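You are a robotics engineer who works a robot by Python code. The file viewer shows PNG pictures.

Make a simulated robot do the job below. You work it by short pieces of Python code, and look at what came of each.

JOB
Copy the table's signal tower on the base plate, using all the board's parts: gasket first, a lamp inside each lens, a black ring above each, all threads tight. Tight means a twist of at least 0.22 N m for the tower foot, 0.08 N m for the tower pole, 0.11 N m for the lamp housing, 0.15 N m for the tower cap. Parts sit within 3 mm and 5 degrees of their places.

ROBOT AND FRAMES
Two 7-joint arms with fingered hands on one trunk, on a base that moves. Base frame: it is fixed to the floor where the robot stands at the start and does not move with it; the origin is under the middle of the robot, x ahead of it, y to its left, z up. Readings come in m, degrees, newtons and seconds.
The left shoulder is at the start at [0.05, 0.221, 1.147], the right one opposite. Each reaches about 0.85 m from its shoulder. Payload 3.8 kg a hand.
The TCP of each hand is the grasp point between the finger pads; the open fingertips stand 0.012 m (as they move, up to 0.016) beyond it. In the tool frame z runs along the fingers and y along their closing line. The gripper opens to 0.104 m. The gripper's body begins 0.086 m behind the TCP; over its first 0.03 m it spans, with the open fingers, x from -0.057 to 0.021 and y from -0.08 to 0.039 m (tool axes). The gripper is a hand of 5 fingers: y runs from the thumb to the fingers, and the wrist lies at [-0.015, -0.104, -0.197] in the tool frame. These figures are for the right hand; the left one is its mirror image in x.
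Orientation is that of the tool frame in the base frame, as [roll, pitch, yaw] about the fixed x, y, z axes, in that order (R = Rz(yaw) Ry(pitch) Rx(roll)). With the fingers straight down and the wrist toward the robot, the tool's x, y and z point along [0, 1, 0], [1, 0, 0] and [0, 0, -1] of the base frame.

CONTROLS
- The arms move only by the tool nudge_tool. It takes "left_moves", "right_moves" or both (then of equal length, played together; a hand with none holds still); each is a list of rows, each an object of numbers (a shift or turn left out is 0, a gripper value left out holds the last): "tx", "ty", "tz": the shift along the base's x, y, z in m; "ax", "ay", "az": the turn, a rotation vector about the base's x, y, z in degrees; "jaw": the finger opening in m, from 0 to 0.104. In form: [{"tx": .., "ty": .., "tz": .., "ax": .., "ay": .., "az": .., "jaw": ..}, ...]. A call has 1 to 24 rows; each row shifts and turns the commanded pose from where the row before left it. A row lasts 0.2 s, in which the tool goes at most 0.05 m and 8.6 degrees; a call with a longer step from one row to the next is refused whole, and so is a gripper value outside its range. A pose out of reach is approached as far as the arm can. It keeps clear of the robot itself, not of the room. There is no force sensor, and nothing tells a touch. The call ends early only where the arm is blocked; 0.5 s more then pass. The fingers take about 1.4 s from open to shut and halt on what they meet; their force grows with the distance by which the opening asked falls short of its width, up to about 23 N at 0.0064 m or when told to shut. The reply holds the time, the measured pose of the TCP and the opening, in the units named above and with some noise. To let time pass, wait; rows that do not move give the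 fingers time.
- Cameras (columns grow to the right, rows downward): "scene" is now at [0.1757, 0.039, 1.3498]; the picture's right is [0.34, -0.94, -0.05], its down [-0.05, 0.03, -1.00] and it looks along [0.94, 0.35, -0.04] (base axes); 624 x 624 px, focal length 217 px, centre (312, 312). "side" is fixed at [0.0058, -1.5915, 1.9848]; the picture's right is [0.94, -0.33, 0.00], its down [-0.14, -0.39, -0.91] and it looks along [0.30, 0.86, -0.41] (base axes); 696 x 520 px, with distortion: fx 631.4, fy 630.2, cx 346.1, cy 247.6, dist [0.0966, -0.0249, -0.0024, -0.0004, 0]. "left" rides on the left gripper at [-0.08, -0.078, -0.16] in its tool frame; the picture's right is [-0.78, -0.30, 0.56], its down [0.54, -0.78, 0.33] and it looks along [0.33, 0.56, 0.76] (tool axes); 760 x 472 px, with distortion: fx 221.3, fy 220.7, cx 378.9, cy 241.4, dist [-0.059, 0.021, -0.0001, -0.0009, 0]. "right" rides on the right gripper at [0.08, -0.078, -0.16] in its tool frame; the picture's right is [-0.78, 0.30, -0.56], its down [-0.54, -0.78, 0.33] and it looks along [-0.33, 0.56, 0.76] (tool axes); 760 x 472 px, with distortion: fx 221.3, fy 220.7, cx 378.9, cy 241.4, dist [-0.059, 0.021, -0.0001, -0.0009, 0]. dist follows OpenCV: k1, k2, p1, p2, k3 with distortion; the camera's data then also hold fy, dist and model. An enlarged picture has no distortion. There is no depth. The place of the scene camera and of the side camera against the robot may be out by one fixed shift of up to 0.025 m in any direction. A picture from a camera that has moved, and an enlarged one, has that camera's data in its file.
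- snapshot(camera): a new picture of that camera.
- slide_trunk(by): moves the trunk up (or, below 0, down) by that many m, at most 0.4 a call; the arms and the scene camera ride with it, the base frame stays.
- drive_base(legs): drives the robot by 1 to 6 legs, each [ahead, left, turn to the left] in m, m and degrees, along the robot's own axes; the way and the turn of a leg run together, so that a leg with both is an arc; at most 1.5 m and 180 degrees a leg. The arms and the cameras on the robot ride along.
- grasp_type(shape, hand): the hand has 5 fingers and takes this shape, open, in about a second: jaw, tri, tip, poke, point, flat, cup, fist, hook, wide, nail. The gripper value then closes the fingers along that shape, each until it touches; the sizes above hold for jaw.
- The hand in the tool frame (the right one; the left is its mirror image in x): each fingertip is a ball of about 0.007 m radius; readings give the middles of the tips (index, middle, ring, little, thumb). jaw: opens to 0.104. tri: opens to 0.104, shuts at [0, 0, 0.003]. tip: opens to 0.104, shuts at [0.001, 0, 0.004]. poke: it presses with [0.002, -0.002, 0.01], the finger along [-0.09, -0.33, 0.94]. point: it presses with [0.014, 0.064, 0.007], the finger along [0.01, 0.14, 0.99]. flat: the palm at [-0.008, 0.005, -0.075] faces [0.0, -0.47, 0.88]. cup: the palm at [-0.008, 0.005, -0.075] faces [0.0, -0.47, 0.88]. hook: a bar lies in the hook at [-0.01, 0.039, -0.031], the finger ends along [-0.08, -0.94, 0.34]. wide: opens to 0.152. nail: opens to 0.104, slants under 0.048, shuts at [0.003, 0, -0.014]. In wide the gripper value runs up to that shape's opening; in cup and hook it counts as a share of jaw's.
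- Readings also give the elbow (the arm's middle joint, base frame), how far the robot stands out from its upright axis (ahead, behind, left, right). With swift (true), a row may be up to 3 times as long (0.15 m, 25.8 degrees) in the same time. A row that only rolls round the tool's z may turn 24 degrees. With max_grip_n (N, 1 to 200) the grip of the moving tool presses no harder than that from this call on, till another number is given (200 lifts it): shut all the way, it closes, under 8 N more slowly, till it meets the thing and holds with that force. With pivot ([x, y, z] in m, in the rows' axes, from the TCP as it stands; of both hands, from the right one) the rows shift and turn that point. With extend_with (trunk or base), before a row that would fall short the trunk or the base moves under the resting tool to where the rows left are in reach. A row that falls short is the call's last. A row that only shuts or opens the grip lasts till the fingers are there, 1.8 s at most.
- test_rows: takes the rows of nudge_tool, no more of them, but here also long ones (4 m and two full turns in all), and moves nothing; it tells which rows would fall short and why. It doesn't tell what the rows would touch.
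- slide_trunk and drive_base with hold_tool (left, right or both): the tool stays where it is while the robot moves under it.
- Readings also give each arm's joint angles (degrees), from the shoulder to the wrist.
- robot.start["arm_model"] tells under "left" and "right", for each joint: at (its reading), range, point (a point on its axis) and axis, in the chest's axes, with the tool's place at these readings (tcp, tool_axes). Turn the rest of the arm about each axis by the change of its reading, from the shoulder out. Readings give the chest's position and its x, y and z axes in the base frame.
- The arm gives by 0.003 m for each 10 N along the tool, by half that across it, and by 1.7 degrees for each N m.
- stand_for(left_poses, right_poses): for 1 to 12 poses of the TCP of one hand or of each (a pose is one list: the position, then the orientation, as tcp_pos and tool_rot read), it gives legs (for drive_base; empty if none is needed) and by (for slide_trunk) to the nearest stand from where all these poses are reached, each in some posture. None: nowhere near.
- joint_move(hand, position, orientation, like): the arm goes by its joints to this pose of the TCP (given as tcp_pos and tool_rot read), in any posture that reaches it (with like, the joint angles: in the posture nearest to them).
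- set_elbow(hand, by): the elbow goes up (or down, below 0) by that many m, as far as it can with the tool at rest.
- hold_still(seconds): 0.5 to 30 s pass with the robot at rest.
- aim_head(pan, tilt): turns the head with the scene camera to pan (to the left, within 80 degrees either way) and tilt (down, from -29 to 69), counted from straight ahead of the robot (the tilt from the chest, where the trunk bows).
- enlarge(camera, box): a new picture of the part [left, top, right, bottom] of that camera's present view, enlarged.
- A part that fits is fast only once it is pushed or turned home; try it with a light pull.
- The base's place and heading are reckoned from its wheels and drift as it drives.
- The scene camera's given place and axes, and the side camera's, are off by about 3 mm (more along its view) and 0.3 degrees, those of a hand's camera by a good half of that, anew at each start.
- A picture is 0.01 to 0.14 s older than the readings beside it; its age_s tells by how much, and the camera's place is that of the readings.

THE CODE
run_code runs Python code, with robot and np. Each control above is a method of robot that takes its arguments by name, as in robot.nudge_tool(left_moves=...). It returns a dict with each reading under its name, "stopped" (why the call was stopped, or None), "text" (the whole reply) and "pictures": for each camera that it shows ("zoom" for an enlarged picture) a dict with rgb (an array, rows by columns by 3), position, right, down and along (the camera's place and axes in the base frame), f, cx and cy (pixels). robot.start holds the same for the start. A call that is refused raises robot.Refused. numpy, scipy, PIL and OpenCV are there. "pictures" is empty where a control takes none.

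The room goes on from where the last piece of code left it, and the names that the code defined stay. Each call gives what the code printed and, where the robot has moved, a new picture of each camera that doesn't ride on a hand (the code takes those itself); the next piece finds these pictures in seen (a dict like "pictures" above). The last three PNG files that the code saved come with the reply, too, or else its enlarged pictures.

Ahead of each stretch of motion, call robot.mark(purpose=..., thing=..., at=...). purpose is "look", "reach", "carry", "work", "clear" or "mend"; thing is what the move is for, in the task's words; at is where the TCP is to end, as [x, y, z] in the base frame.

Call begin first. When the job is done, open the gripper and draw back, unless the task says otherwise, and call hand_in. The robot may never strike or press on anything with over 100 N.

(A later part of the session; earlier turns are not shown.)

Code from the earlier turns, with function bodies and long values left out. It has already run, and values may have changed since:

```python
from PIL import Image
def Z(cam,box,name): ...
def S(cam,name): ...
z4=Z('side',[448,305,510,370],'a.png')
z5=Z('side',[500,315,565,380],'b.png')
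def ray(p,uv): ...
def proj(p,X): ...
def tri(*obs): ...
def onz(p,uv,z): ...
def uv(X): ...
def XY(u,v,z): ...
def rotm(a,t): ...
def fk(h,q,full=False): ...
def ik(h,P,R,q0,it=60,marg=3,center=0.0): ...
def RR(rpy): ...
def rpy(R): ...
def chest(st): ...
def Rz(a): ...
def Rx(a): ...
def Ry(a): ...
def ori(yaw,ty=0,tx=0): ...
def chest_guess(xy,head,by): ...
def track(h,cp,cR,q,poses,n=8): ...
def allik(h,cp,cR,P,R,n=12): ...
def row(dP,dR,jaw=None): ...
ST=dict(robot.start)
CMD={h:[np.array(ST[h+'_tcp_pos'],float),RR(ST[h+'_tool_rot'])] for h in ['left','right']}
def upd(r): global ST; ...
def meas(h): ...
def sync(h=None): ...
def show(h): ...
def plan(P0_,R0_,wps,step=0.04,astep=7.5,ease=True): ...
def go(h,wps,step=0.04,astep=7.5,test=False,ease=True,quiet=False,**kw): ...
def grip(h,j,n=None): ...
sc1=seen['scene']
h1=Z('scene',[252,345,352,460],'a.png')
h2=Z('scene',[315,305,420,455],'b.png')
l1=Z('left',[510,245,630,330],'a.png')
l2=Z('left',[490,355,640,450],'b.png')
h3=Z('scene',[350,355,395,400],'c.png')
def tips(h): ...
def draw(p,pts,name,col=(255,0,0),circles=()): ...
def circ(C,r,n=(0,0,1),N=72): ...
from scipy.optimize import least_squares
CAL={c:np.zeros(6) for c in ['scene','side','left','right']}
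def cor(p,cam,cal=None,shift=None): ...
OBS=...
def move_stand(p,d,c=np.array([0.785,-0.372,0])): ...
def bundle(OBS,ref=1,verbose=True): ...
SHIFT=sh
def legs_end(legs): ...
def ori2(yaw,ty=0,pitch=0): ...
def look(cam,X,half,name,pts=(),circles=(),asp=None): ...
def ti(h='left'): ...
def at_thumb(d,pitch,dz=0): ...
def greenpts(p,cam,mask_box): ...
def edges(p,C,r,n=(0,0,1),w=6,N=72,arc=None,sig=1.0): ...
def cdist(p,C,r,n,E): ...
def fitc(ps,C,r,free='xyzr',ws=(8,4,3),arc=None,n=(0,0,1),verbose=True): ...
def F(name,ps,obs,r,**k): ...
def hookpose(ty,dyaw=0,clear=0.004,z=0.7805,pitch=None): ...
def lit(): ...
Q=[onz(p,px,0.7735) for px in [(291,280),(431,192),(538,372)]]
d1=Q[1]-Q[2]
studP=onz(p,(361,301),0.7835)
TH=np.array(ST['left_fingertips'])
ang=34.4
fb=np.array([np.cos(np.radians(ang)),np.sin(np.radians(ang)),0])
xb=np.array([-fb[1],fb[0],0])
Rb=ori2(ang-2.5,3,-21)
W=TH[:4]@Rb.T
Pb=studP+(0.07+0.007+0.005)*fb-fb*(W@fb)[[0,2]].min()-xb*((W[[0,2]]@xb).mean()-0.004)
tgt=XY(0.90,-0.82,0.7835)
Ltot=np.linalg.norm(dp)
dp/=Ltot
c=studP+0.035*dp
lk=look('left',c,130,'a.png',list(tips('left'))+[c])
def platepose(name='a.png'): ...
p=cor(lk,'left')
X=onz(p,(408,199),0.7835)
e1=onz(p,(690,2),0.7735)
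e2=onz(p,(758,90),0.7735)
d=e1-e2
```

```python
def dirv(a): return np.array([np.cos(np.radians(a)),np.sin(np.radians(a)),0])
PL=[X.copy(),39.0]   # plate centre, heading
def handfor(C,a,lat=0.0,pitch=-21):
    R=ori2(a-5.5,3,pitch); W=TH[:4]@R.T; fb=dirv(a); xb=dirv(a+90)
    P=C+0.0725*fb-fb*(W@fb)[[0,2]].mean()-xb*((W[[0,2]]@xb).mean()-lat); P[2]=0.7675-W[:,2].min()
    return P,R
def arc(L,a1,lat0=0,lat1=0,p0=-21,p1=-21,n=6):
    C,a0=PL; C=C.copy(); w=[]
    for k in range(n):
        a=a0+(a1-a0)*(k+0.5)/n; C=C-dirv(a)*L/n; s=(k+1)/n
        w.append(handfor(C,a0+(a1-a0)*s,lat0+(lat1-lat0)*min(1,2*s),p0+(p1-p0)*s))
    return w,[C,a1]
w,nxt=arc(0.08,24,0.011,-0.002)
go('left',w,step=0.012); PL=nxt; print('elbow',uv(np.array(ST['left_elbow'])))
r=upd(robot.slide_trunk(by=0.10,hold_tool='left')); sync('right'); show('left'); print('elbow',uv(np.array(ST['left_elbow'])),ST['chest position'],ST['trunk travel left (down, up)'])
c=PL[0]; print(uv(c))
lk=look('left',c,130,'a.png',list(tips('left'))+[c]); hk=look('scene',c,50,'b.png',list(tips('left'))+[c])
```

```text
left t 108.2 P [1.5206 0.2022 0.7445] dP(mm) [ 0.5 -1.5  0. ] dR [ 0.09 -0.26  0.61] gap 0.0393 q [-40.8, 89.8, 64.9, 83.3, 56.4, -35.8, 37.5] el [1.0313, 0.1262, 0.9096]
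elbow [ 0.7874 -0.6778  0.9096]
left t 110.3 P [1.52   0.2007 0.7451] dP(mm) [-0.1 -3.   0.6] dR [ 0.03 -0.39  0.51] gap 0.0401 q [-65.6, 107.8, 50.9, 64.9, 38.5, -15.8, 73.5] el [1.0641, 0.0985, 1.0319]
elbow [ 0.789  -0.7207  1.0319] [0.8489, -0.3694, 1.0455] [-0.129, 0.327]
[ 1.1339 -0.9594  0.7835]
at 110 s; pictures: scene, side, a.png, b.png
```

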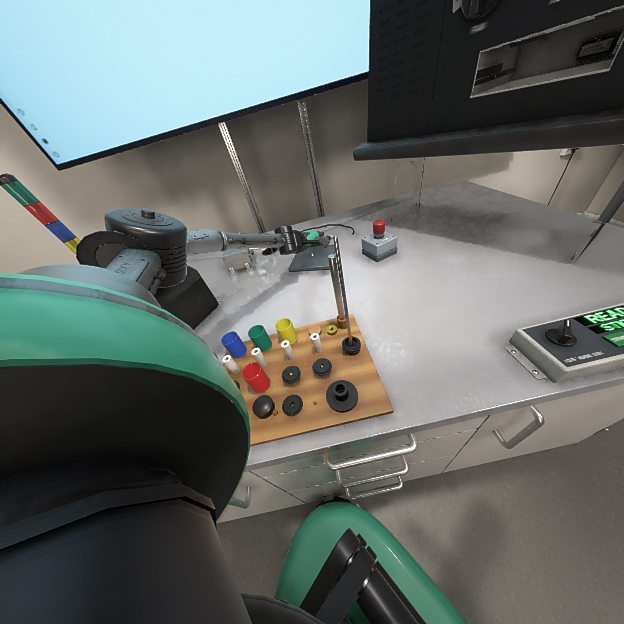

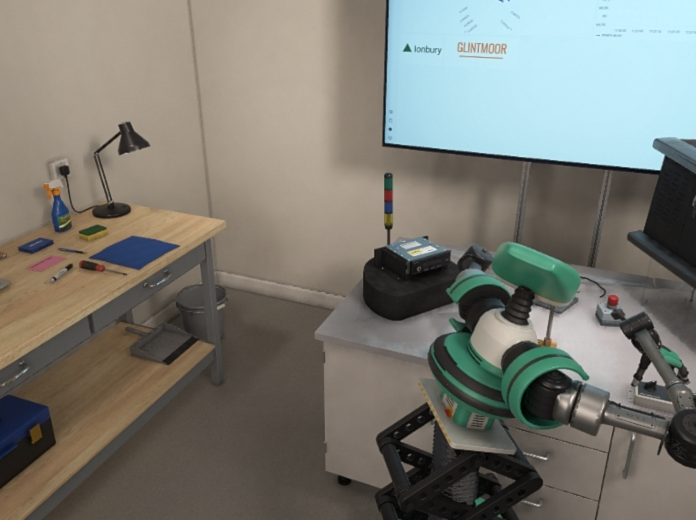

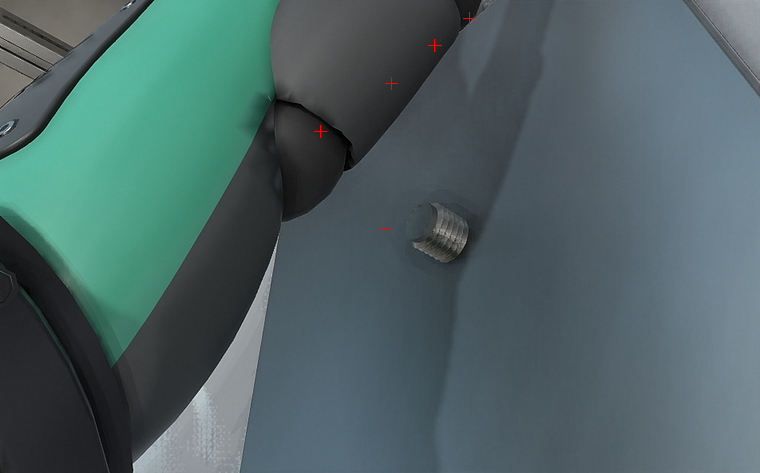

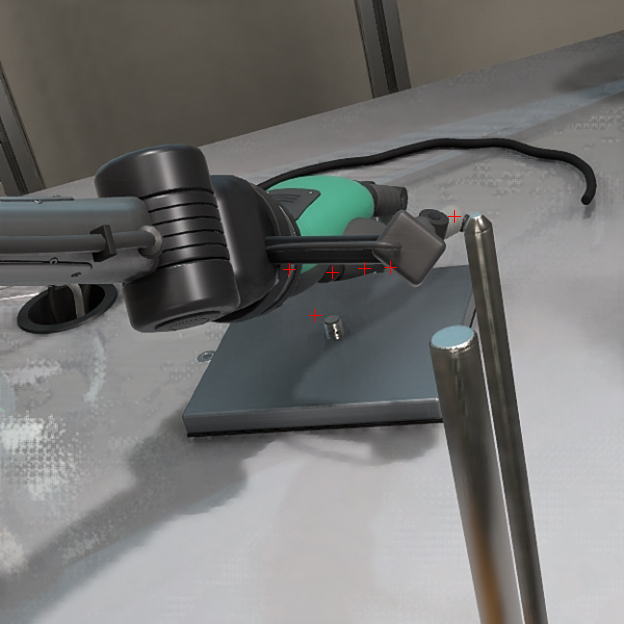

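```python
p=cor(lk,'left'); X=onz(p,(422,222),0.7835); print(uv(X))
e1=onz(p,(279,230),0.7735); e2=onz(p,(242,470),0.7735); d=e1-e2; a=np.degrees(np.arctan2(d[1],d[0])); print('dir',a)
PL=[X,a]; lat=float(((tips('left')[[0,2]]-X)@dirv(a+90)).mean()); print('lat',lat)
w1,PL=arc(0.05,14,lat,0,-21,-18,n=4); w2,PL=arc(0.11,14,0,0,-18,-15,n=2)
go('left',w1+w2,step=0.016); print('elbow',uv(np.array(ST['left_elbow'])))
c=PL[0]; print(uv(c))
lk=look('left',c,130,'a.png',list(tips('left'))+[c]); hk=look('scene',c,70,'b.png',list(tips('left'))+[c])
```

```text
[ 1.1245 -0.968   0.7835]
dir 27.358505916513497
lat 0.0015478605013061163
left t 113.2 P [1.3661 0.138  0.7482] dP(mm) [ 1.3 -2.   0.4] dR [ 0.36 -0.32  0.4 ] gap 0.0401 q [-36.4, 66.4, 43.1, 105.7, 46.7, -35.0, 29.9] el [0.8894, 0.1268, 0.9593]
elbow [ 0.6924 -0.5725  0.9593]
[ 0.9886 -0.8843  0.7835]
at 113 s; pictures: scene, side, a.png, b.png
```

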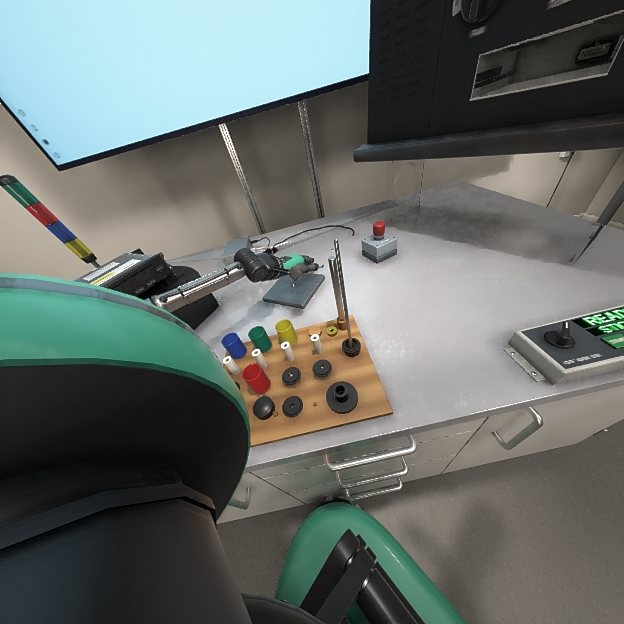

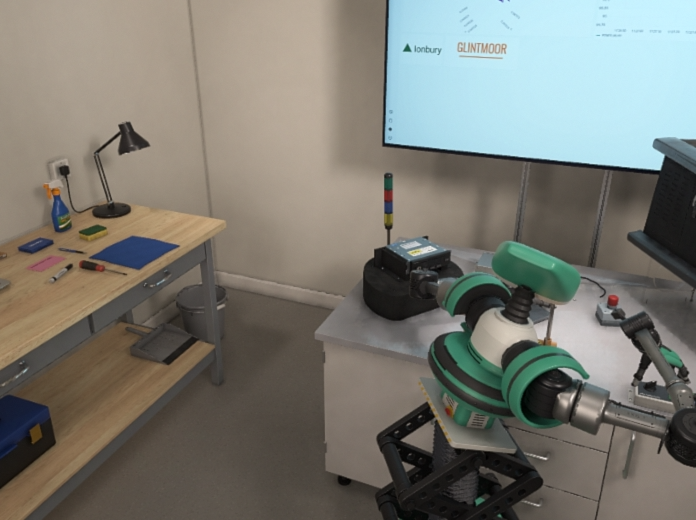

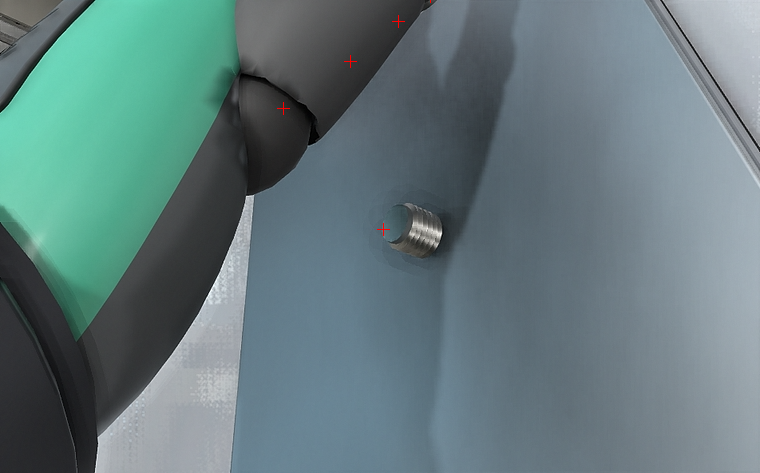

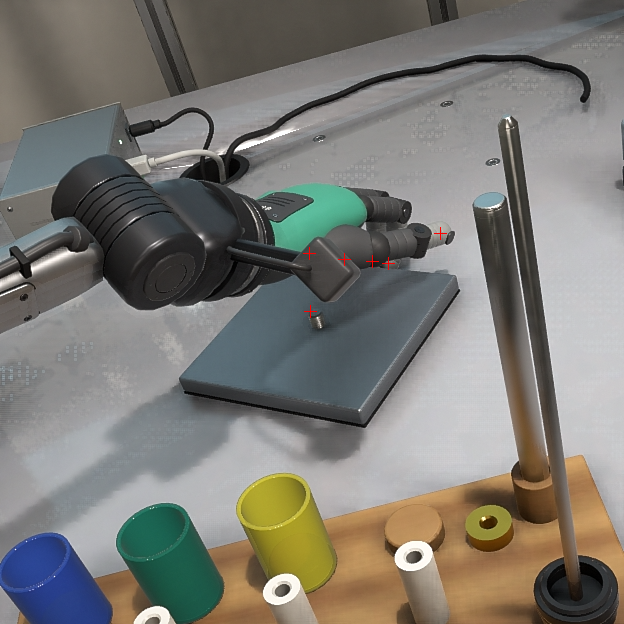

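```python
p=cor(lk,'left'); X=onz(p,(395,223),0.7835); print(uv(X))
e1=onz(p,(253,205),0.7735); e2=onz(p,(232,470),0.7735); d=e1-e2; a=np.degrees(np.arctan2(d[1],d[0])); print('dir',a)
PL=[X,a]; lat=float(((tips('left')[[0,2]]-X)@dirv(a+90)).mean()); print('lat',lat)
w1,PL=arc(0.02,a,lat,0.003,-15,-15,n=1); w2,PL=arc(0.075,a+22,0.003,0.008,-15,-15,n=5); print(uv(PL[0]),PL[1])
go('left',w1+w2,step=0.012); print('elbow',uv(np.array(ST['left_elbow'])))
robot.mark(purpose='clear',thing='base plate',at=list(CMD['left'][0]+[0,0,0.12]))
P,R=CMD['left']
go('left',[(P+0.006*dirv(PL[1])+[0,0,0.008],R),(P+0.006*dirv(PL[1])+[0,0,0.04],R),(XY(0.90,-0.80,0.89),ori2(30,0,0))],step=0.03)
lk=S('left','a.png'); hk=look('scene',PL[0],70,'b.png',[PL[0]])
```

```text
[ 0.986  -0.8872  0.7835]
dir 13.062035992422906
lat 0.0029148518148719047
[ 0.9012 -0.8459  0.7835] 35.062035992422906
left t 115.9 P [1.2693 0.1206 0.7469] dP(mm) [ 0.7 -3.2 -0.9] dR [ 0.09 -0.15 -0.35] gap 0.0401 q [-36.2, 44.7, 45.2, 128.5, 20.9, -57.4, 49.2] el [0.8038, 0.0814, 0.899]
elbow [ 0.6012 -0.5397  0.899 ]
left t 117.8 P [1.1947 0.1266 0.8886] dP(mm) [-2.7 -0.7 -1.4] dR [ 0.15 -0.26 -0.  ] gap 0.0399 q [-35.4, 46.7, 79.0, 132.8, 60.7, -89.5, 31.4] el [0.8117, 0.0944, 0.9223]
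at 118 s; pictures: scene, side, a.png, b.png
```

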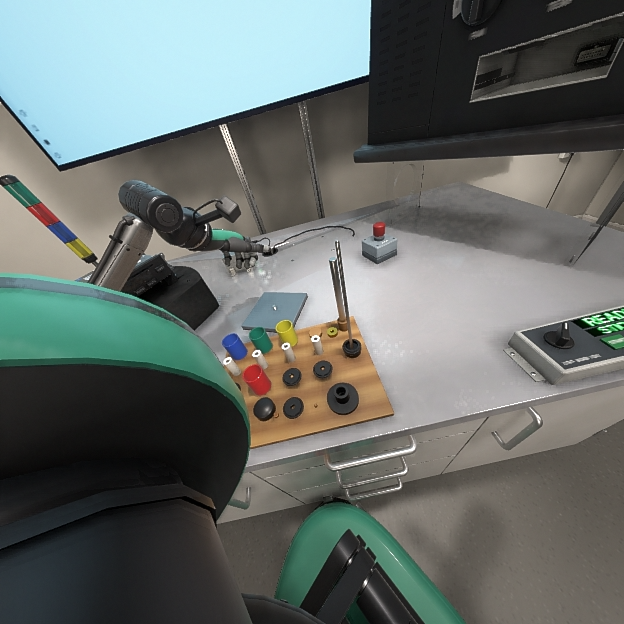

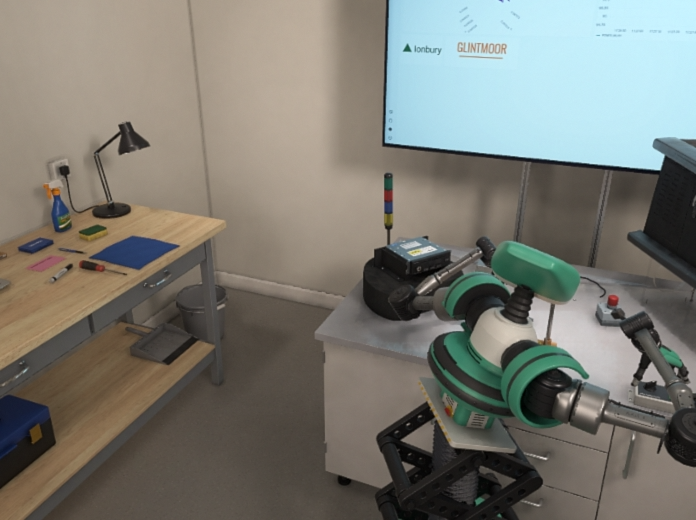

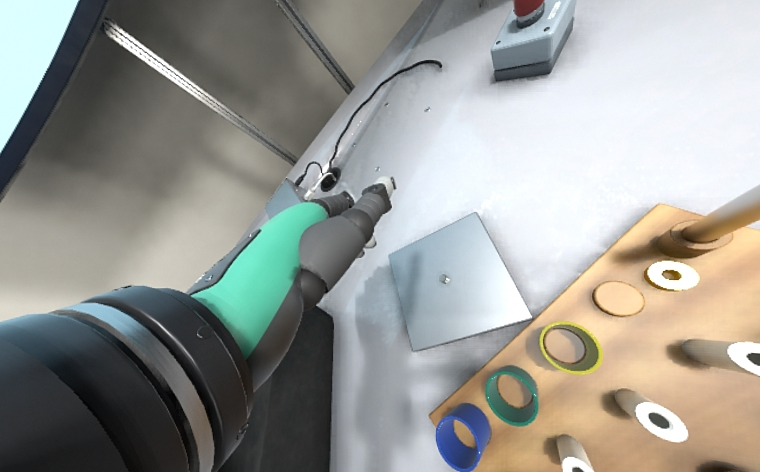

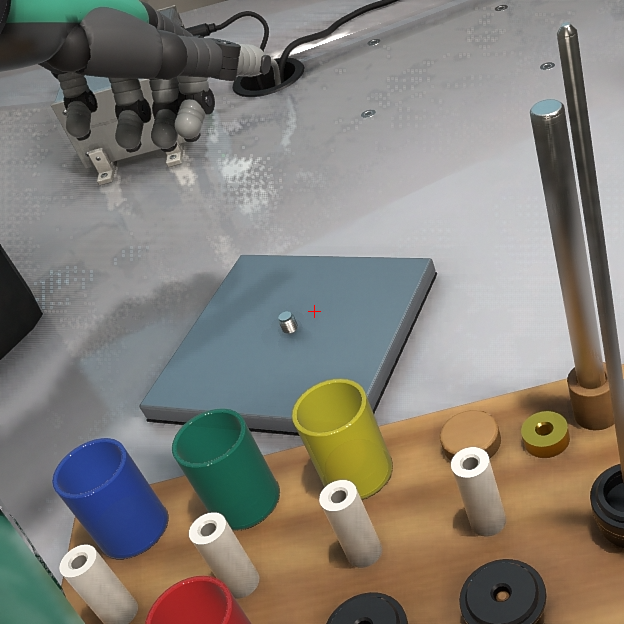

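```python
la=look('left',PL[0],40,'t.png'); 
print(ST['chest axes'],ST['chest position'])
studP=onz(cor(lk,'left'),(443,277.5),0.7835); print(studP,uv(studP))
sc=cor(sc1,'scene'); print('dash edge',[uv(onz(sc,px,0.995)).round(2) for px in [(397,220),(500,244),(620,266)]])
print('ctrl box',[uv(onz(sc,px,0.80)).round(2) for px in [(517,402),(548,443)]])
def chest_at(xy,head,by):
    pitch=max(8.1-88*by,0); x=0.0108-0.44*min(by,0.09); z=1.1535+by*1.1 if by<0.09 else 1.2525+by-0.09
    return np.array([xy[0],xy[1],0])+Rz(head)@np.array([x,0,z]),Rz(head)@Ry(pitch)
def feas(h,cp,cR,P,R,q0):
    q,e=ik(h,cR.T@(P-cp),cR.T@R,q0,it=40,marg=5); return e<1e-3,q
q0=np.array([20,55,10,110,60,-80,40.])
for (u0,v0,by) in [(0.30,-0.92,0.0),(0.30,-0.92,0.07),(0.30,-1.02,0.0),(0.30,-1.02,0.07)]:
    cp_,cR_=chest_at(XY(u0,v0,0),47.7,by); print('---',u0,v0,by)
    for name,P,ty in [('foot',XY(0.90,-0.83,0.795),0),('pole',XY(0.90,-0.83,0.95),0),('hous',XY(0.90,-0.83,0.965),-30),('top',XY(0.90,-0.83,1.23),-30),('cap',XY(0.90,-0.83,1.19),0),
                      ('gask',XY(0.62,-0.75,0.785),0),('footp',XY(0.62,-0.94,0.79),0),('ringf',XY(0.63,-0.86,0.78),-20),('housp',XY(0.71,-0.986,0.785),-30),('brass',XY(0.77,-0.958,0.78),-25),('lamp',XY(0.73,-0.74,0.81),-30)]:
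        s=''
        for rng in (range(0,-181,-15),range(0,181,15)):
            q=q0.copy(); t=''
            for y in rng:
                ok,q=feas('left',cp_,cR_,P,ori2(47.7+y,ty),q); t+='#' if ok else '.'
                if not ok: t+='.'*(13-len(t)); break
            s=t[::-1] if not s else s+'|'+t
        print('%6s'%name,s)
```

```text
[[0.9533, -0.126, -0.2746], [0.131, 0.9914, -0.0001], [0.2723, -0.0359, 0.9616]] [0.8481, -0.3686, 1.0491]
[1.2233 0.1103 0.7835] [ 0.9049 -0.8305  0.7835]
dash edge [array([ 1.28, -1.17,  1.  ]), array([ 0.97, -1.35,  1.  ]), array([ 0.81, -1.47,  1.  ])]
ctrl box [array([ 0.65, -1.24,  0.8 ]), array([ 0.57, -1.24,  0.8 ])]
--- 0.3 -0.92 0.0
  foot .....########|#######......
  pole ....#########|########.....
  hous ........#####|######.......
   top .........####|########.....
   cap ......#######|######.......
  gask .............|.............
 footp #############|####.........
 ringf .............|.............
 housp ....#########|######.......
 brass .....########|######.......
  lamp #############|########.....
--- 0.3 -0.92 0.07
  foot .......######|#####........
  pole ......#######|#######......
  hous .........####|########.....
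   top .........####|########.....
   cap ......#######|######.......
  gask #############|#######......
 footp #############|#####........
 ringf #############|########.....
 housp ......#######|#######......
 brass .......######|#######......
  lamp #############|#########....
--- 0.3 -1.02 0.0
  foot .....########|#########....
  pole ....#########|#########....
  hous ........#####|#######......
   top .........####|########.....
   cap ......#######|#######......
  gask .............|.............
 footp .............|.............
 ringf .............|.............
 housp #############|#######......
 brass #############|#######......
  lamp #############|#########....
--- 0.3 -1.02 0.07
  foot .......######|######.......
  pole ......#######|########.....
  hous .........####|#########....
   top .........####|#########....
   cap ......#######|#######......
  gask #############|########.....
 footp #############|######.......
 ringf #############|#########....
 housp .....########|########.....
 brass ......#######|########.....
  lamp #############|##########...
at 118 s; pictures: t.png
```

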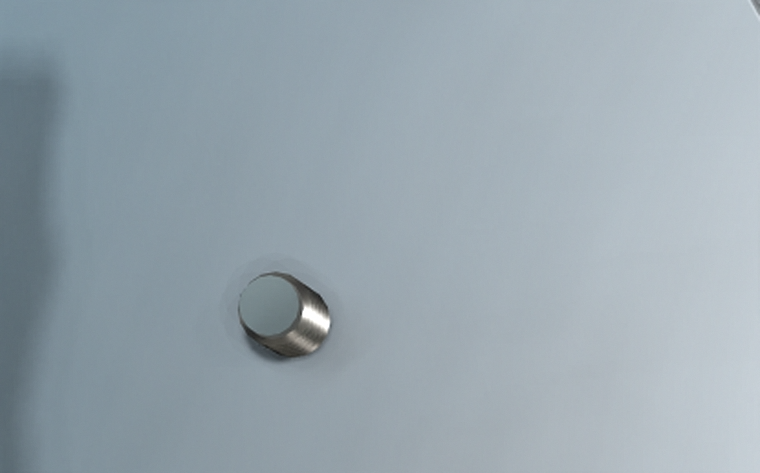

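```python
robot.mark(purpose='reach',thing='gasket',at=list(XY(0.62,-0.75,0.785)))
r=upd(robot.slide_trunk(by=0.145)); sync(); print(uv(meas('left')[0]),uv(meas('right')[0]),ST['chest position'],ST['chest axes'],ST['trunk travel left (down, up)'],ST['stands out'])
assert meas('right')[0][2]>1.04
x,y,h=ST['robot x, y, heading']; d=Rz(-h)@(XY(0.258,-0.955,0)-np.array([x,y,0])); print(d)
r=upd(robot.drive_base(legs=[[float(d[0]),float(d[1]),0],[0,0,47.7-h],[0.02,0,0]],hold_tool='left')); sync(); print(r['text'])
r=upd(robot.aim_head(pan=10,tilt=36)); print(uv(np.r_[ST['robot x, y, heading'][:2],0]),uv(meas('left')[0]),uv(meas('right')[0]))
```

```text
[ 0.896 -0.8    1.031] [ 0.4868 -1.2829  1.0536] [0.7964, -0.3613, 1.2024] [[0.9874, -0.1306, -0.0899], [0.1311, 0.9914, -0.0002], [0.0891, -0.0116, 0.996]] [-0.274, 0.182] [0.568, 0.391, 0.614, 0.459]
[ 0.093  -0.0778  0.    ]
time: 126.7
left_tcp_pos: [1.1904, 0.126, 1.0324]
left_tool_rot: [-179.9, -0.2, 120.4]
left_finger_gap: 0.0399
left_shape: hook
left_fingertips: [[-0.0078, 0.0331, -0.0163], [0.0101, 0.0358, -0.011], [0.0278, 0.0309, -0.0141], [0.0475, 0.0202, -0.0297], [-0.0491, 0.0479, -0.0411]]
left_joint angles: [2.5, 62.2, 26.0, 112.7, 54.9, -86.1, 21.7]
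left_elbow: [0.8088, 0.0361, 1.0716]
right_tcp_pos: [1.374, -0.3975, 1.0552]
right_tool_rot: [-179.9, 0.2, 105.1]
right_finger_gap: 0.1036
right_shape: jaw
right_fingertips: [[0.0064, 0.0576, 0.0026], [-0.0105, 0.0591, 0.004], [-0.0276, 0.0586, 0.0003], [-0.0427, 0.0573, -0.019], [-0.0007, -0.0597, 0.002]]
right_joint angles: [91.5, 41.8, -77.1, 116.4, -123.1, 89.5, -108.9]
right_elbow: [1.2428, -0.7603, 1.1948]
trunk travel left (down, up): [-0.275, 0.181]
robot x, y, heading: [0.8768, -0.4486, 15.2]
stands out: [0.567, 0.356, 0.554, 0.459]
chest position: [0.8754, -0.4512, 1.2033]
chest axes: [[0.9622, 0.2579, -0.0879], [-0.2589, 0.9659, 0.0], [0.0849, 0.0228, 0.9961]]
head pan, tilt: [48.0, 32.1]
cut short: leg 2
[ 0.2583 -0.9504  0.    ] [ 0.8946 -0.7956  1.0323] [ 0.6306 -1.2838  1.0552]
at 128 s; pictures: scene, side
```

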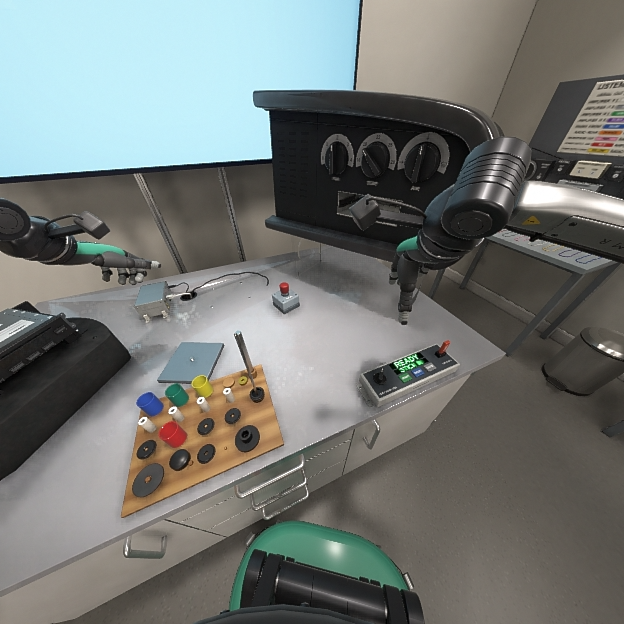

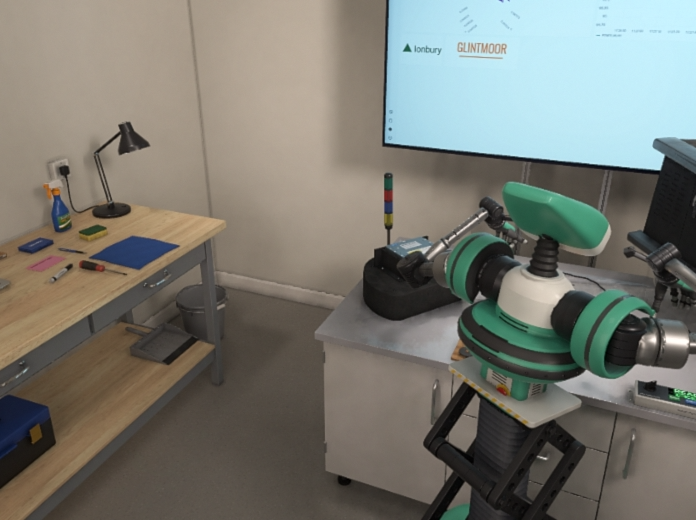

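```python
def fmap(cp_,cR_,q0):
    for name,P,ty in [('foot',XY(0.905,-0.83,0.795),0),('pole',XY(0.905,-0.83,0.95),0),('hous',XY(0.905,-0.83,0.965),-30),('top',XY(0.905,-0.83,1.23),-30),('cap',XY(0.905,-0.83,1.19),0),
                      ('gask',XY(0.62,-0.75,0.785),0),('gask+',XY(0.62,-0.75,0.86),0),('footp',XY(0.62,-0.94,0.79),0),('ringf',XY(0.63,-0.86,0.78),-20),('housp',XY(0.71,-0.986,0.785),-30),('polep',XY(0.783,-0.986,0.98),0),('brass',XY(0.77,-0.958,0.78),-25),('lamp',XY(0.73,-0.74,0.81),-30)]:
        s=''
        for rng in (range(0,-181,-15),range(0,181,15)):
            q=q0.copy(); t=''; fail=0
            for y in rng:
                ok,q1=feas('left',cp_,cR_,P,ori2(47.7+y,ty),q); t+='#' if ok else '.'
                if ok: q=q1
            s=t[::-1] if not s else s+'|'+t
        print('%6s'%name,s)
cp,cR=chest(ST); fmap(cp,cR,np.array(ST['left_joint angles']))
print('square'); fmap(*chest_at(XY(0.275,-0.95,0),47.7,0.05),q0)
for name,P,y,ty in [('gask',XY(0.62,-0.75,0.785),-30,0),('gask',XY(0.62,-0.75,0.785),-60,0),('footp',XY(0.62,-0.94,0.79),0,0),('footp',XY(0.62,-0.94,0.79),-45,0),('ringf',XY(0.63,-0.86,0.78),0,-20),('ringf',XY(0.63,-0.86,0.78),-30,-20)]:
    rows,_=plan(*CMD['left'],[(P+[0,0,0.06],ori2(47.7+y,ty)),(P,None)],step=0.05); print(name,y,robot.test_rows(left_moves=rows)['text'].split('\n')[0][:200])
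```

```text
foot ...##########|##########...
  pole #############|#########....
  hous ......#######|###########..
   top .......######|########.....
   cap ....#########|#####........
  gask ##########...|.....#.......
 gask+ ########.....|...........##
 footp #########...#|#####........
 ringf ############.|....####.....
 housp #############|#######......
 polep #############|#######......
 brass #############|########.....
  lamp #############|##########...
square
  foot ........#####|#####........
  pole ......#######|######.......
  hous .........####|########.....
   top ..........###|########.....
   cap .......######|######.......
  gask #############|#######......
 gask+ ###########..|...###.......
 footp #############|#####........
 ringf #############|########.....
 housp ......#######|#######......
 polep ..###########|#######......
 brass .......######|########.....
  lamp ###.#########|#########....
gask -30 left hand would fall short: row 6, 7 (row 6: joint 4 at its end (1 is at the shoulder); short by 0.049 m and 2.0 degrees; another posture of the arm reaches the last pose; with extend_with the robot l
gask -60 every row is in reach
footp 0 left hand would fall short: row 5, 6, 7, 8 (row 5: joint 4 at its end (1 is at the shoulder); short by 0.009 m and 0.0 degrees; another posture of the arm reaches the last pose; with extend_with the r
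footp -45 left hand would fall short: row 6, 7, 8 (row 6: joint 4 at its end (1 is at the shoulder); short by 0.024 m and 2.0 degrees; another posture of the arm reaches the last pose; with extend_with the robo
ringf 0 left hand would fall short: row 5, 6, 7 (row 5: joint 4 at its end (1 is at the shoulder); short by 0.025 m and 2.0 degrees; another posture of the arm reaches the last pose; with extend_with the robo
ringf -30 every row is in reach
at 128 s; pictures: scene, side
```

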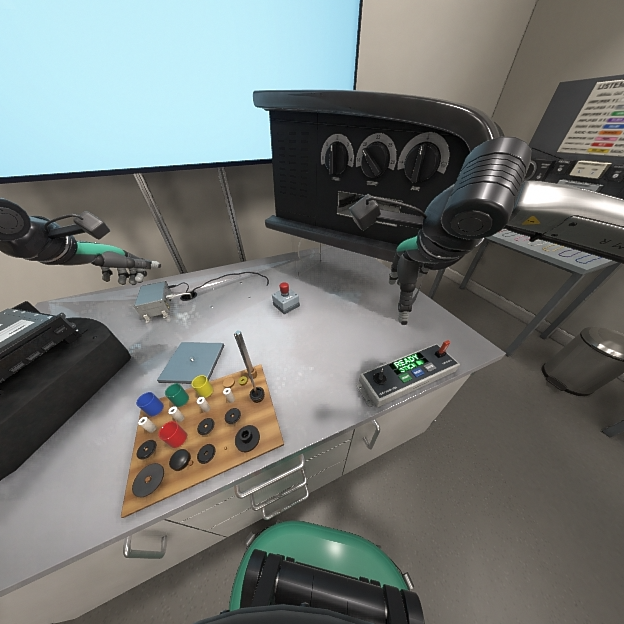

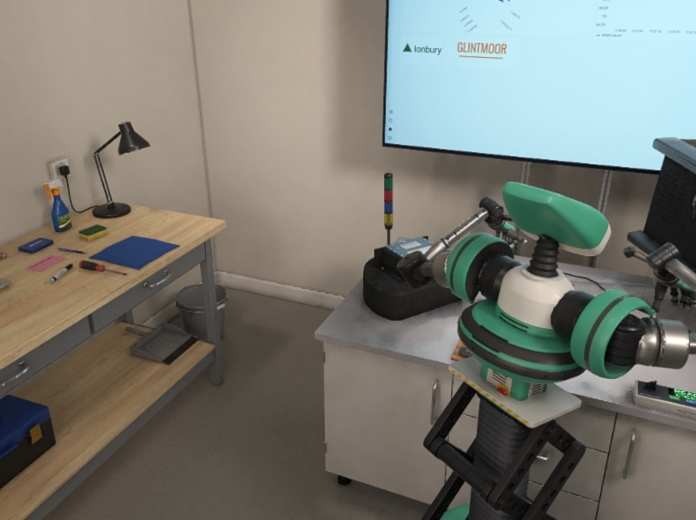

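```python
s1=Z('scene',[115,425,215,525],'a.png'); s2=Z('scene',[130,335,230,435],'b.png'); s3=Z('scene',[190,365,290,465],'c.png'); s4=Z('scene',[215,320,275,380],'t.png')
m1=Z('left',[430,200,640,330],'t.png'); m0=S('left','t.png')
Image.fromarray(s1['rgb']).save('a.png'); Image.fromarray(s2['rgb']).save('b.png'); Image.fromarray(s3['rgb']).save('c.png')
```

```text
at 128 s; pictures: a.png, b.png, c.png
```

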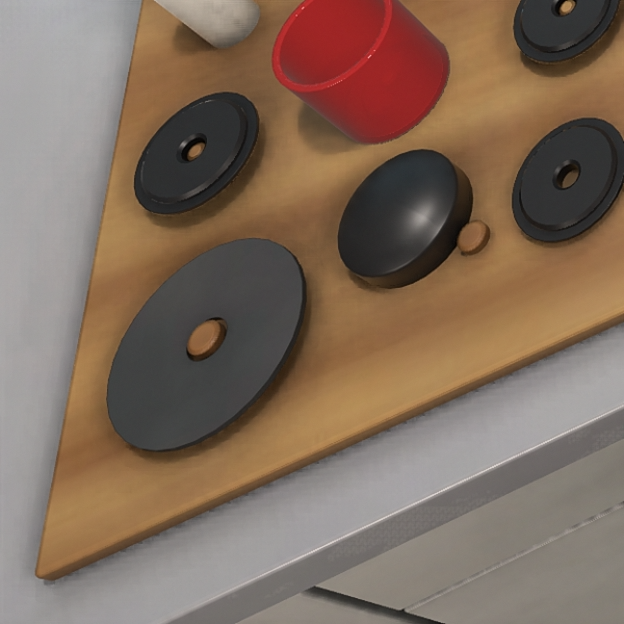

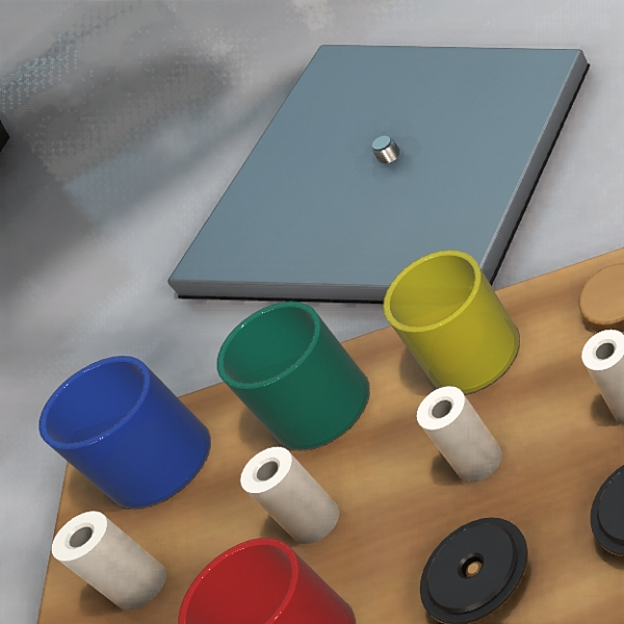

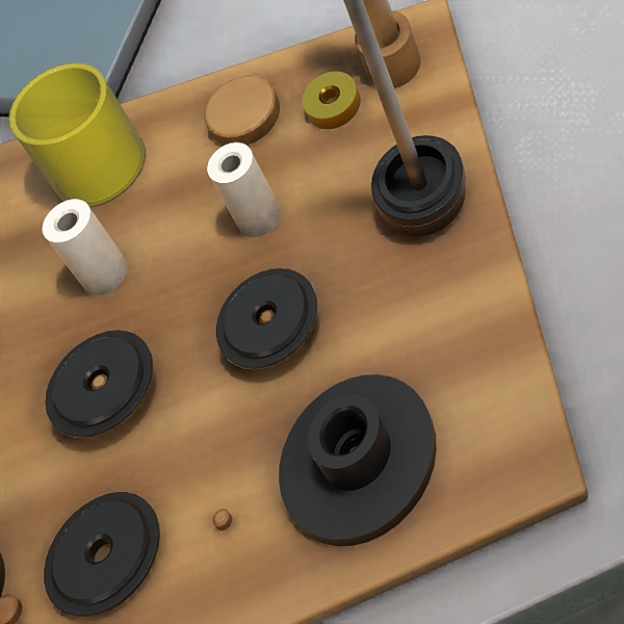

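```python
m2=look('left',XY(0.68,-0.80,0.79),100,'a.png'); m3=look('left',XY(0.72,-0.94,0.79),100,'b.png'); m4=look('left',XY(0.84,-0.83,0.79),80,'c.png')
```

```text
at 128 s; pictures: a.png, b.png, c.png
```

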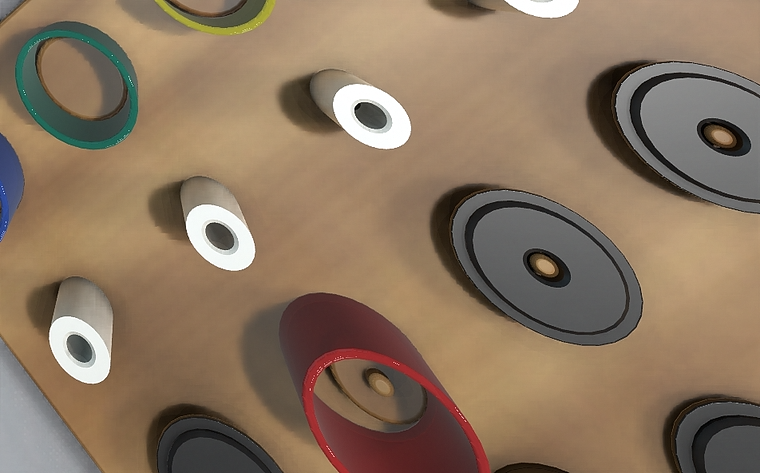

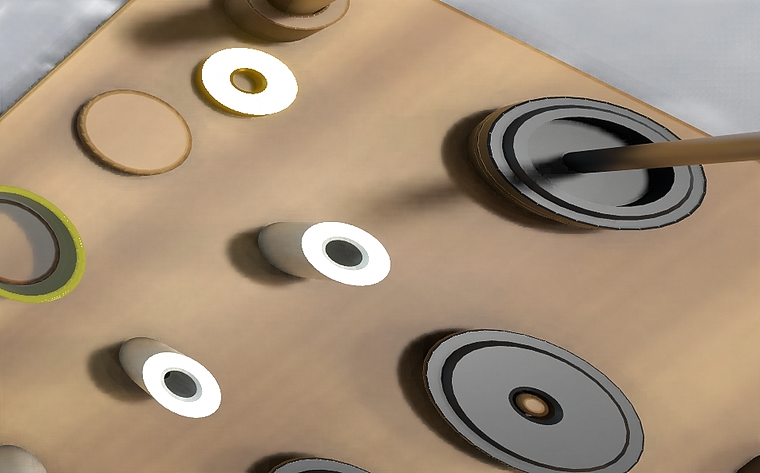

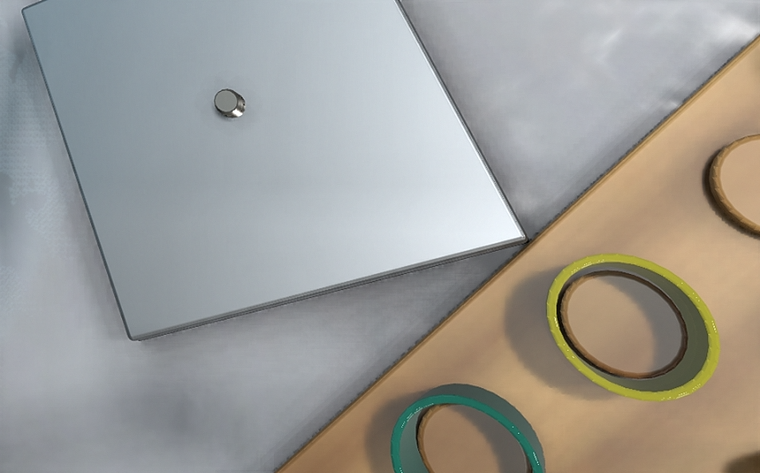

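```python
def cen(p,cam,px,z,r,ws=(6,4,3),arc=None):
    q=cor(p,cam); C=onz(q,px,z); C,rr=fitc(q,C,r,free='xyr',ws=ws,arc=arc,verbose=False); return tuple(proj(q,C))
OBS=[o for o in OBS if not(isinstance(o[3],str) and o[3] in('p3','p4'))]
def add(name,z,r,lst,ws=(5,3)):
    for cam,p,px,stand in lst:
        OBS.append((cam,p,cen(p,cam,px,z,r,ws) if r else px,name,0.7 if r else 1.5,stand))
add('L1',0.813,0.0085,[('scene',s2,(80,537),2),('left',m2,(80,349),2),('scene',h1,(173,182),1),('side',z4,(297,166),0)])
add('L2',0.813,0.0085,[('scene',s2,(267,470),2),('left',m2,(220,237),2),('scene',h1,(304,174),1),('side',z4,(433,195),0),('left',l2,(113,44),1)])
add('L3',0.813,0.0085,[('scene',s2,(441,409),2),('left',m2,(371,116),2),('scene',h1,(438,165),1),('side',z4,(574,225),0)])
add('L4',0.813,0.0085,[('scene',s3,(231,162),2),('left',m3,(345,254),2),('scene',h1,(574,156),1),('side',z5,(299,178),0),('left',l1,(316,354),1)])
add('brass',0.7783,0.0115,[('scene',s3,(331,95),2),('left',m3,(249,81),2),('scene',h3,(172,185),1),('side',z5,(391,217),0),('left',l1,(250,196),1)])
add('stud',0.7835,0.0039,[('scene',s2,(382,143),2),('left',m4,(227,101),2)],ws=(3,2))
add('p8',0,None,[('scene',s3,(99,380),2),('left',m2,(546,265),2)])
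add('peg4',0,None,[('scene',s3,(267,316),2),('left',m3,(535,405),2),('scene',h1,(591,298),1)])
add('p5',0,None,[('scene',s1,(196,151),2)]); add('p6',0,None,[('scene',s3,(222,517),2)]); add('p7',0,None,[('scene',s1,(473,235),2)])
def bundle(OBS,ref,verbose=True):
    names=sorted({o[3] for o in OBS if isinstance(o[3],str)}); stands=sorted({o[5] for o in OBS}-{ref})
    key=lambda o:(o[0],)+tuple(np.round(o[1]['position'],4)); groups=sorted({key(o) for o in OBS if o[0]!='side'})
    X0=[tri(*[(cor(o[1],o[0]),o[2]) for o in OBS if isinstance(o[3],str) and o[3]==n])[0] for n in names]
    cams=['scene','side','left','right']; ns=len(stands); ng=len(groups)
    def unpack(x):
        cal={c:x[6*i:6*i+6] for i,c in enumerate(cams)}; sh=x[24:27]; sd={s:x[27+3*i:30+3*i] for i,s in enumerate(stands)}; k=27+3*ns
        gd={g:x[k+6*i:k+6*i+6] for i,g in enumerate(groups)}; k+=6*ng
        return cal,sh,sd,gd,{n:x[k+3*i:k+3*i+3] for i,n in enumerate(names)}
    lite=[(o[0],{k:v for k,v in o[1].items() if k!='rgb' and k[0]!='_'},*o[2:],key(o)) for o in OBS]
    def f(x):
        cal,sh,sd,gd,X=unpack(x); r=[]; cache={}
        for cam,p,px,n,sg,s,g in lite:
            if g not in cache:
                q=cor(p,cam,{cam:cal[cam]+(gd[g] if g in gd and (isinstance(n,str) or cam=='scene') else 0)},sh)
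                cache[g]=move_stand(q,sd[s]) if s!=ref else q
            q={**p,**{k:cache[g][k] for k in('position','right','down','along')}}
            Xn=X[n] if isinstance(n,str) else n
            if not isinstance(n,str): q=cor(p,cam,{cam:cal[cam]+(gd[g] if cam=='scene' else 0)},sh)
            r+=list((proj(q,Xn)-px)/sg)
        for c in cams: r+=list(cal[c]/((1 if c in('scene','side') else 0.55)*np.array([.003,.003,.005,.005,.005,.005])))
        r+=list(sh/0.015)
        for s in stands: r+=list(sd[s]/0.02)
        for g in groups: r+=list(gd[g]/np.array([.0007]*3+[.002]*3))
        return np.array(r)
    x0=np.r_[np.concatenate([CAL[c] for c in cams]),SHIFT,np.zeros(3*ns+6*ng),np.concatenate(X0)]
    o=least_squares(f,x0,x_scale=0.003,loss='soft_l1',max_nfev=25); cal,sh,sd,gd,X=unpack(o.x)
    print('rms',np.sqrt(np.mean(o.fun[:2*len(OBS)]**2)),'shift',sh,'stands',sd)
    for c in cams: print(c,(cal[c][:3]*1000).round(1),np.degrees(cal[c][3:]).round(2))
    for g in groups: print(' ',g[0],(gd[g][:3]*1000).round(1),np.degrees(gd[g][3:]).round(2))
    print('worst',[(OBS[i//2][0],OBS[i//2][3],round(o.fun[i],1)) for i in np.argsort(-np.abs(o.fun[:2*len(OBS)]))[:4]])
    return cal,sh,sd,X
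cal,sh,SD,X=bundle(OBS,2); CAL.update(cal); SHIFT=sh
for n in X: print(n,X[n],uv(X[n]))
```

```text
rms 0.45687554172092765 shift [ 0.0017  0.0007 -0.0222] stands {0: array([-0.0019, -0.0021, -0.0016]), 1: array([-0.0009, -0.0014,  0.0017])}
scene [-1.2  0.4  1.9] [ 0.17 -0.18  0.23]
side [ 0.1 -0.3 -0.4] [-0.01  0.04  0.06]
left [ 1.  -0.9  1. ] [ 0.1   0.16 -0.01]
right [-0. -0. -0.] [ 0. -0. -0.]
  left [ 0.  0. -0.] [-0. -0. -0.]
  left [ 0.1  0.1 -0. ] [-0.02  0.01 -0.02]
  scene [-0. -0. -0.] [ 0.02 -0.01  0.  ]
  scene [ 0.   0.  -0.2] [-0.01 -0.05  0.02]
  scene [-0.1  0.   0.2] [0.01 0.03 0.01]
worst [('scene', array([1.1396, 0.0533, 1.1155]), np.float64(-2.8)), ('side', 'pole', np.float64(-2.1)), ('scene', array([1.1396, 0.0533, 1.1155]), np.float64(-1.8)), ('scene', array([1.1943, 0.0894, 1.1138]), np.float64(1.5))]
L1 [1.0395 0.0419 0.8152] [ 0.7306 -0.7406  0.8152]
L2 [1.0837 0.0016 0.8151] [ 0.7305 -0.8005  0.8151]
L3 [ 1.128  -0.0388  0.8149] [ 0.7305 -0.8604  0.8149]
L4 [ 1.1722 -0.0791  0.8148] [ 0.7304 -0.9202  0.8148]
brass [ 1.2263 -0.0744  0.78  ] [ 0.7703 -0.9571  0.78  ]
p0 [1.5507 0.3004 0.7837] [ 1.2658 -0.9447  0.7837]
p1 [1.4435 0.2606 0.7621] [ 1.1642 -0.8923  0.7621]
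p2 [1.631  0.2662 0.7615] [ 1.2946 -1.0272  0.7615]
p5 [1.0059 0.005  0.7853] [ 0.6806 -0.7407  0.7853]
p6 [ 1.08   -0.1433  0.7756] [ 0.6208 -0.8952  0.7756]
p7 [ 1.0283 -0.0966  0.7763] [ 0.6206 -0.8255  0.7763]
p8 [ 1.0946 -0.076   0.7855] [ 0.6805 -0.8607  0.7855]
peg4 [ 1.1386 -0.1163  0.7854] [ 0.6803 -0.9205  0.7854]
pole [ 1.2546 -0.0858  0.9448] [ 0.7809 -0.9856  0.9448]
rod [ 1.2065 -0.1384  1.0089] [ 0.7097 -0.9855  1.0089]
stud [1.2203 0.1105 0.7861] [ 0.903  -0.8282  0.7861]
at 128 s; pictures: none, as the robot has not moved
```

```python
def C1(p,cam): return move_stand(cor(p,cam),SD[1])
def C0(p,cam): return move_stand(cor(p,cam),SD[0])
H1,H2,H3,L1,L2=C1(h1,'scene'),C1(h2,'scene'),C1(h3,'scene'),C1(l1,'left'),C1(l2,'left'); Z4,Z5=C0(z4,'side'),C0(z5,'side')
S1,S2,S3,M2,M3,M4=cor(s1,'scene'),cor(s2,'scene'),cor(s3,'scene'),cor(m2,'left'),cor(m3,'left'),cor(m4,'left')
G={}
F('gasket',[S1,Z4],[(S1,(205,341)),(Z4,(255,367))],0.027,ws=(5,3))
F('gaskethole',[S1,H1],[(S1,(206,340)),(Z4,(255,366))],0.0055,ws=(3,2),free='xyr')
F('boss',[S3,H2,Z5],[(S3,(345,430)),(Z5,(310,357))],0.012,ws=(4,3))
F('bosshole',[S3,H2,Z5],[(S3,(345,430)),(Z5,(310,357))],0.008,ws=(3,2))
F('flange',[S3,H2,Z5],[(H2,(316,510)),(Z5,(305,398))],0.027,arc='far',ws=(5,3))
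F('yellow',[S2,Z4,M4],[(S2,(432,292)),(Z4,(596,157))],0.018,ws=(4,2))
F('green',[S2,Z4,M2],[(S2,(268,347)),(Z4,(458,129))],0.018,ws=(4,2))
F('blue',[S2,Z4,H1],[(S2,(96,402)),(Z4,(324,102))],0.018,ws=(4,2))
F('red',[H1,Z4,L2],[(H1,(291,263)),(Z4,(405,236))],0.018,ws=(4,2))
F('ring3top',[S3,M2,Z4],[(S3,(99,377)),(Z4,(546,340))],0.015,ws=(3,2))
F('ring3fl',[S3,M2,Z4],[(S3,(100,381)),(Z4,(546,346))],0.018,ws=(3,2),arc='far')
F('ringFtop',[S3,L2,Z4],[(S3,(99,548)),(Z4,(511,421))],0.015,ws=(3,2))
F('ringFfl',[S3,L2,Z4],[(S3,(101,551)),(Z4,(510,427))],0.018,ws=(3,2),arc='far')
F('well',[H3,Z5,M3],[(H3,(407,408)),(Z5,(444,276))],0.012,ws=(4,2))
F('housing',[H3,Z5,M3],[(H3,(405,423)),(Z5,(444,284))],0.018,ws=(4,2),arc='far')
cs=list(G.values())
draw(S1,[],'a.png',circles=cs); draw(Z4,[],'b.png',circles=cs); draw(S3,[],'c.png',circles=cs)
```

```text
gasket fit [ 0.9724 -0.0462  0.7829  0.0269] uv [ 0.6202 -0.7503] inl 136 / 144
gaskethole fit [ 0.9724 -0.0464  0.7829  0.0055] uv [ 0.6201 -0.7505] inl 113 / 144
boss fit [ 1.1152 -0.1748  0.7995  0.0119] uv [ 0.6212 -0.9425] inl 186 / 197
bosshole fit [ 1.1153 -0.1748  0.7995  0.008 ] uv [ 0.6213 -0.9425] inl 207 / 213
flange fit [ 1.1151 -0.1749  0.7786  0.027 ] uv [ 0.6211 -0.9425] inl 92 / 99
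yellow fit [ 1.1616 -0.0017  0.8208  0.0182] uv [ 0.7805 -0.8603] inl 212 / 214
green fit [1.1176 0.0385 0.8211 0.0183] uv [ 0.7806 -0.8007] inl 198 / 207
blue fit [1.0736 0.078  0.8217 0.0183] uv [ 0.7802 -0.7415] inl 202 / 215
red fit [ 1.0495 -0.0317  0.8213  0.0182] uv [ 0.6829 -0.7976] inl 209 / 214
ring3top fit [ 1.0943 -0.0753  0.7872  0.0146] uv [ 0.6808 -0.8601] inl 176 / 205
ring3fl fit [ 1.0943 -0.0754  0.7844  0.0183] uv [ 0.6806 -0.8601] inl 100 / 101
ringFtop fit [ 1.0541 -0.1138  0.7798  0.0147] uv [ 0.6253 -0.8562] inl 184 / 210
ringFfl fit [ 1.0542 -0.1137  0.7767  0.0183] uv [ 0.6254 -0.8563] inl 95 / 101
well fit [ 1.2068 -0.138   0.7945  0.0121] uv [ 0.7101 -0.9854] inl 159 / 188
housing fit [ 1.2068 -0.1377  0.7914  0.018 ] uv [ 0.7103 -0.9853] inl 85 / 90
at 128 s; pictures: a.png, b.png, c.png
```

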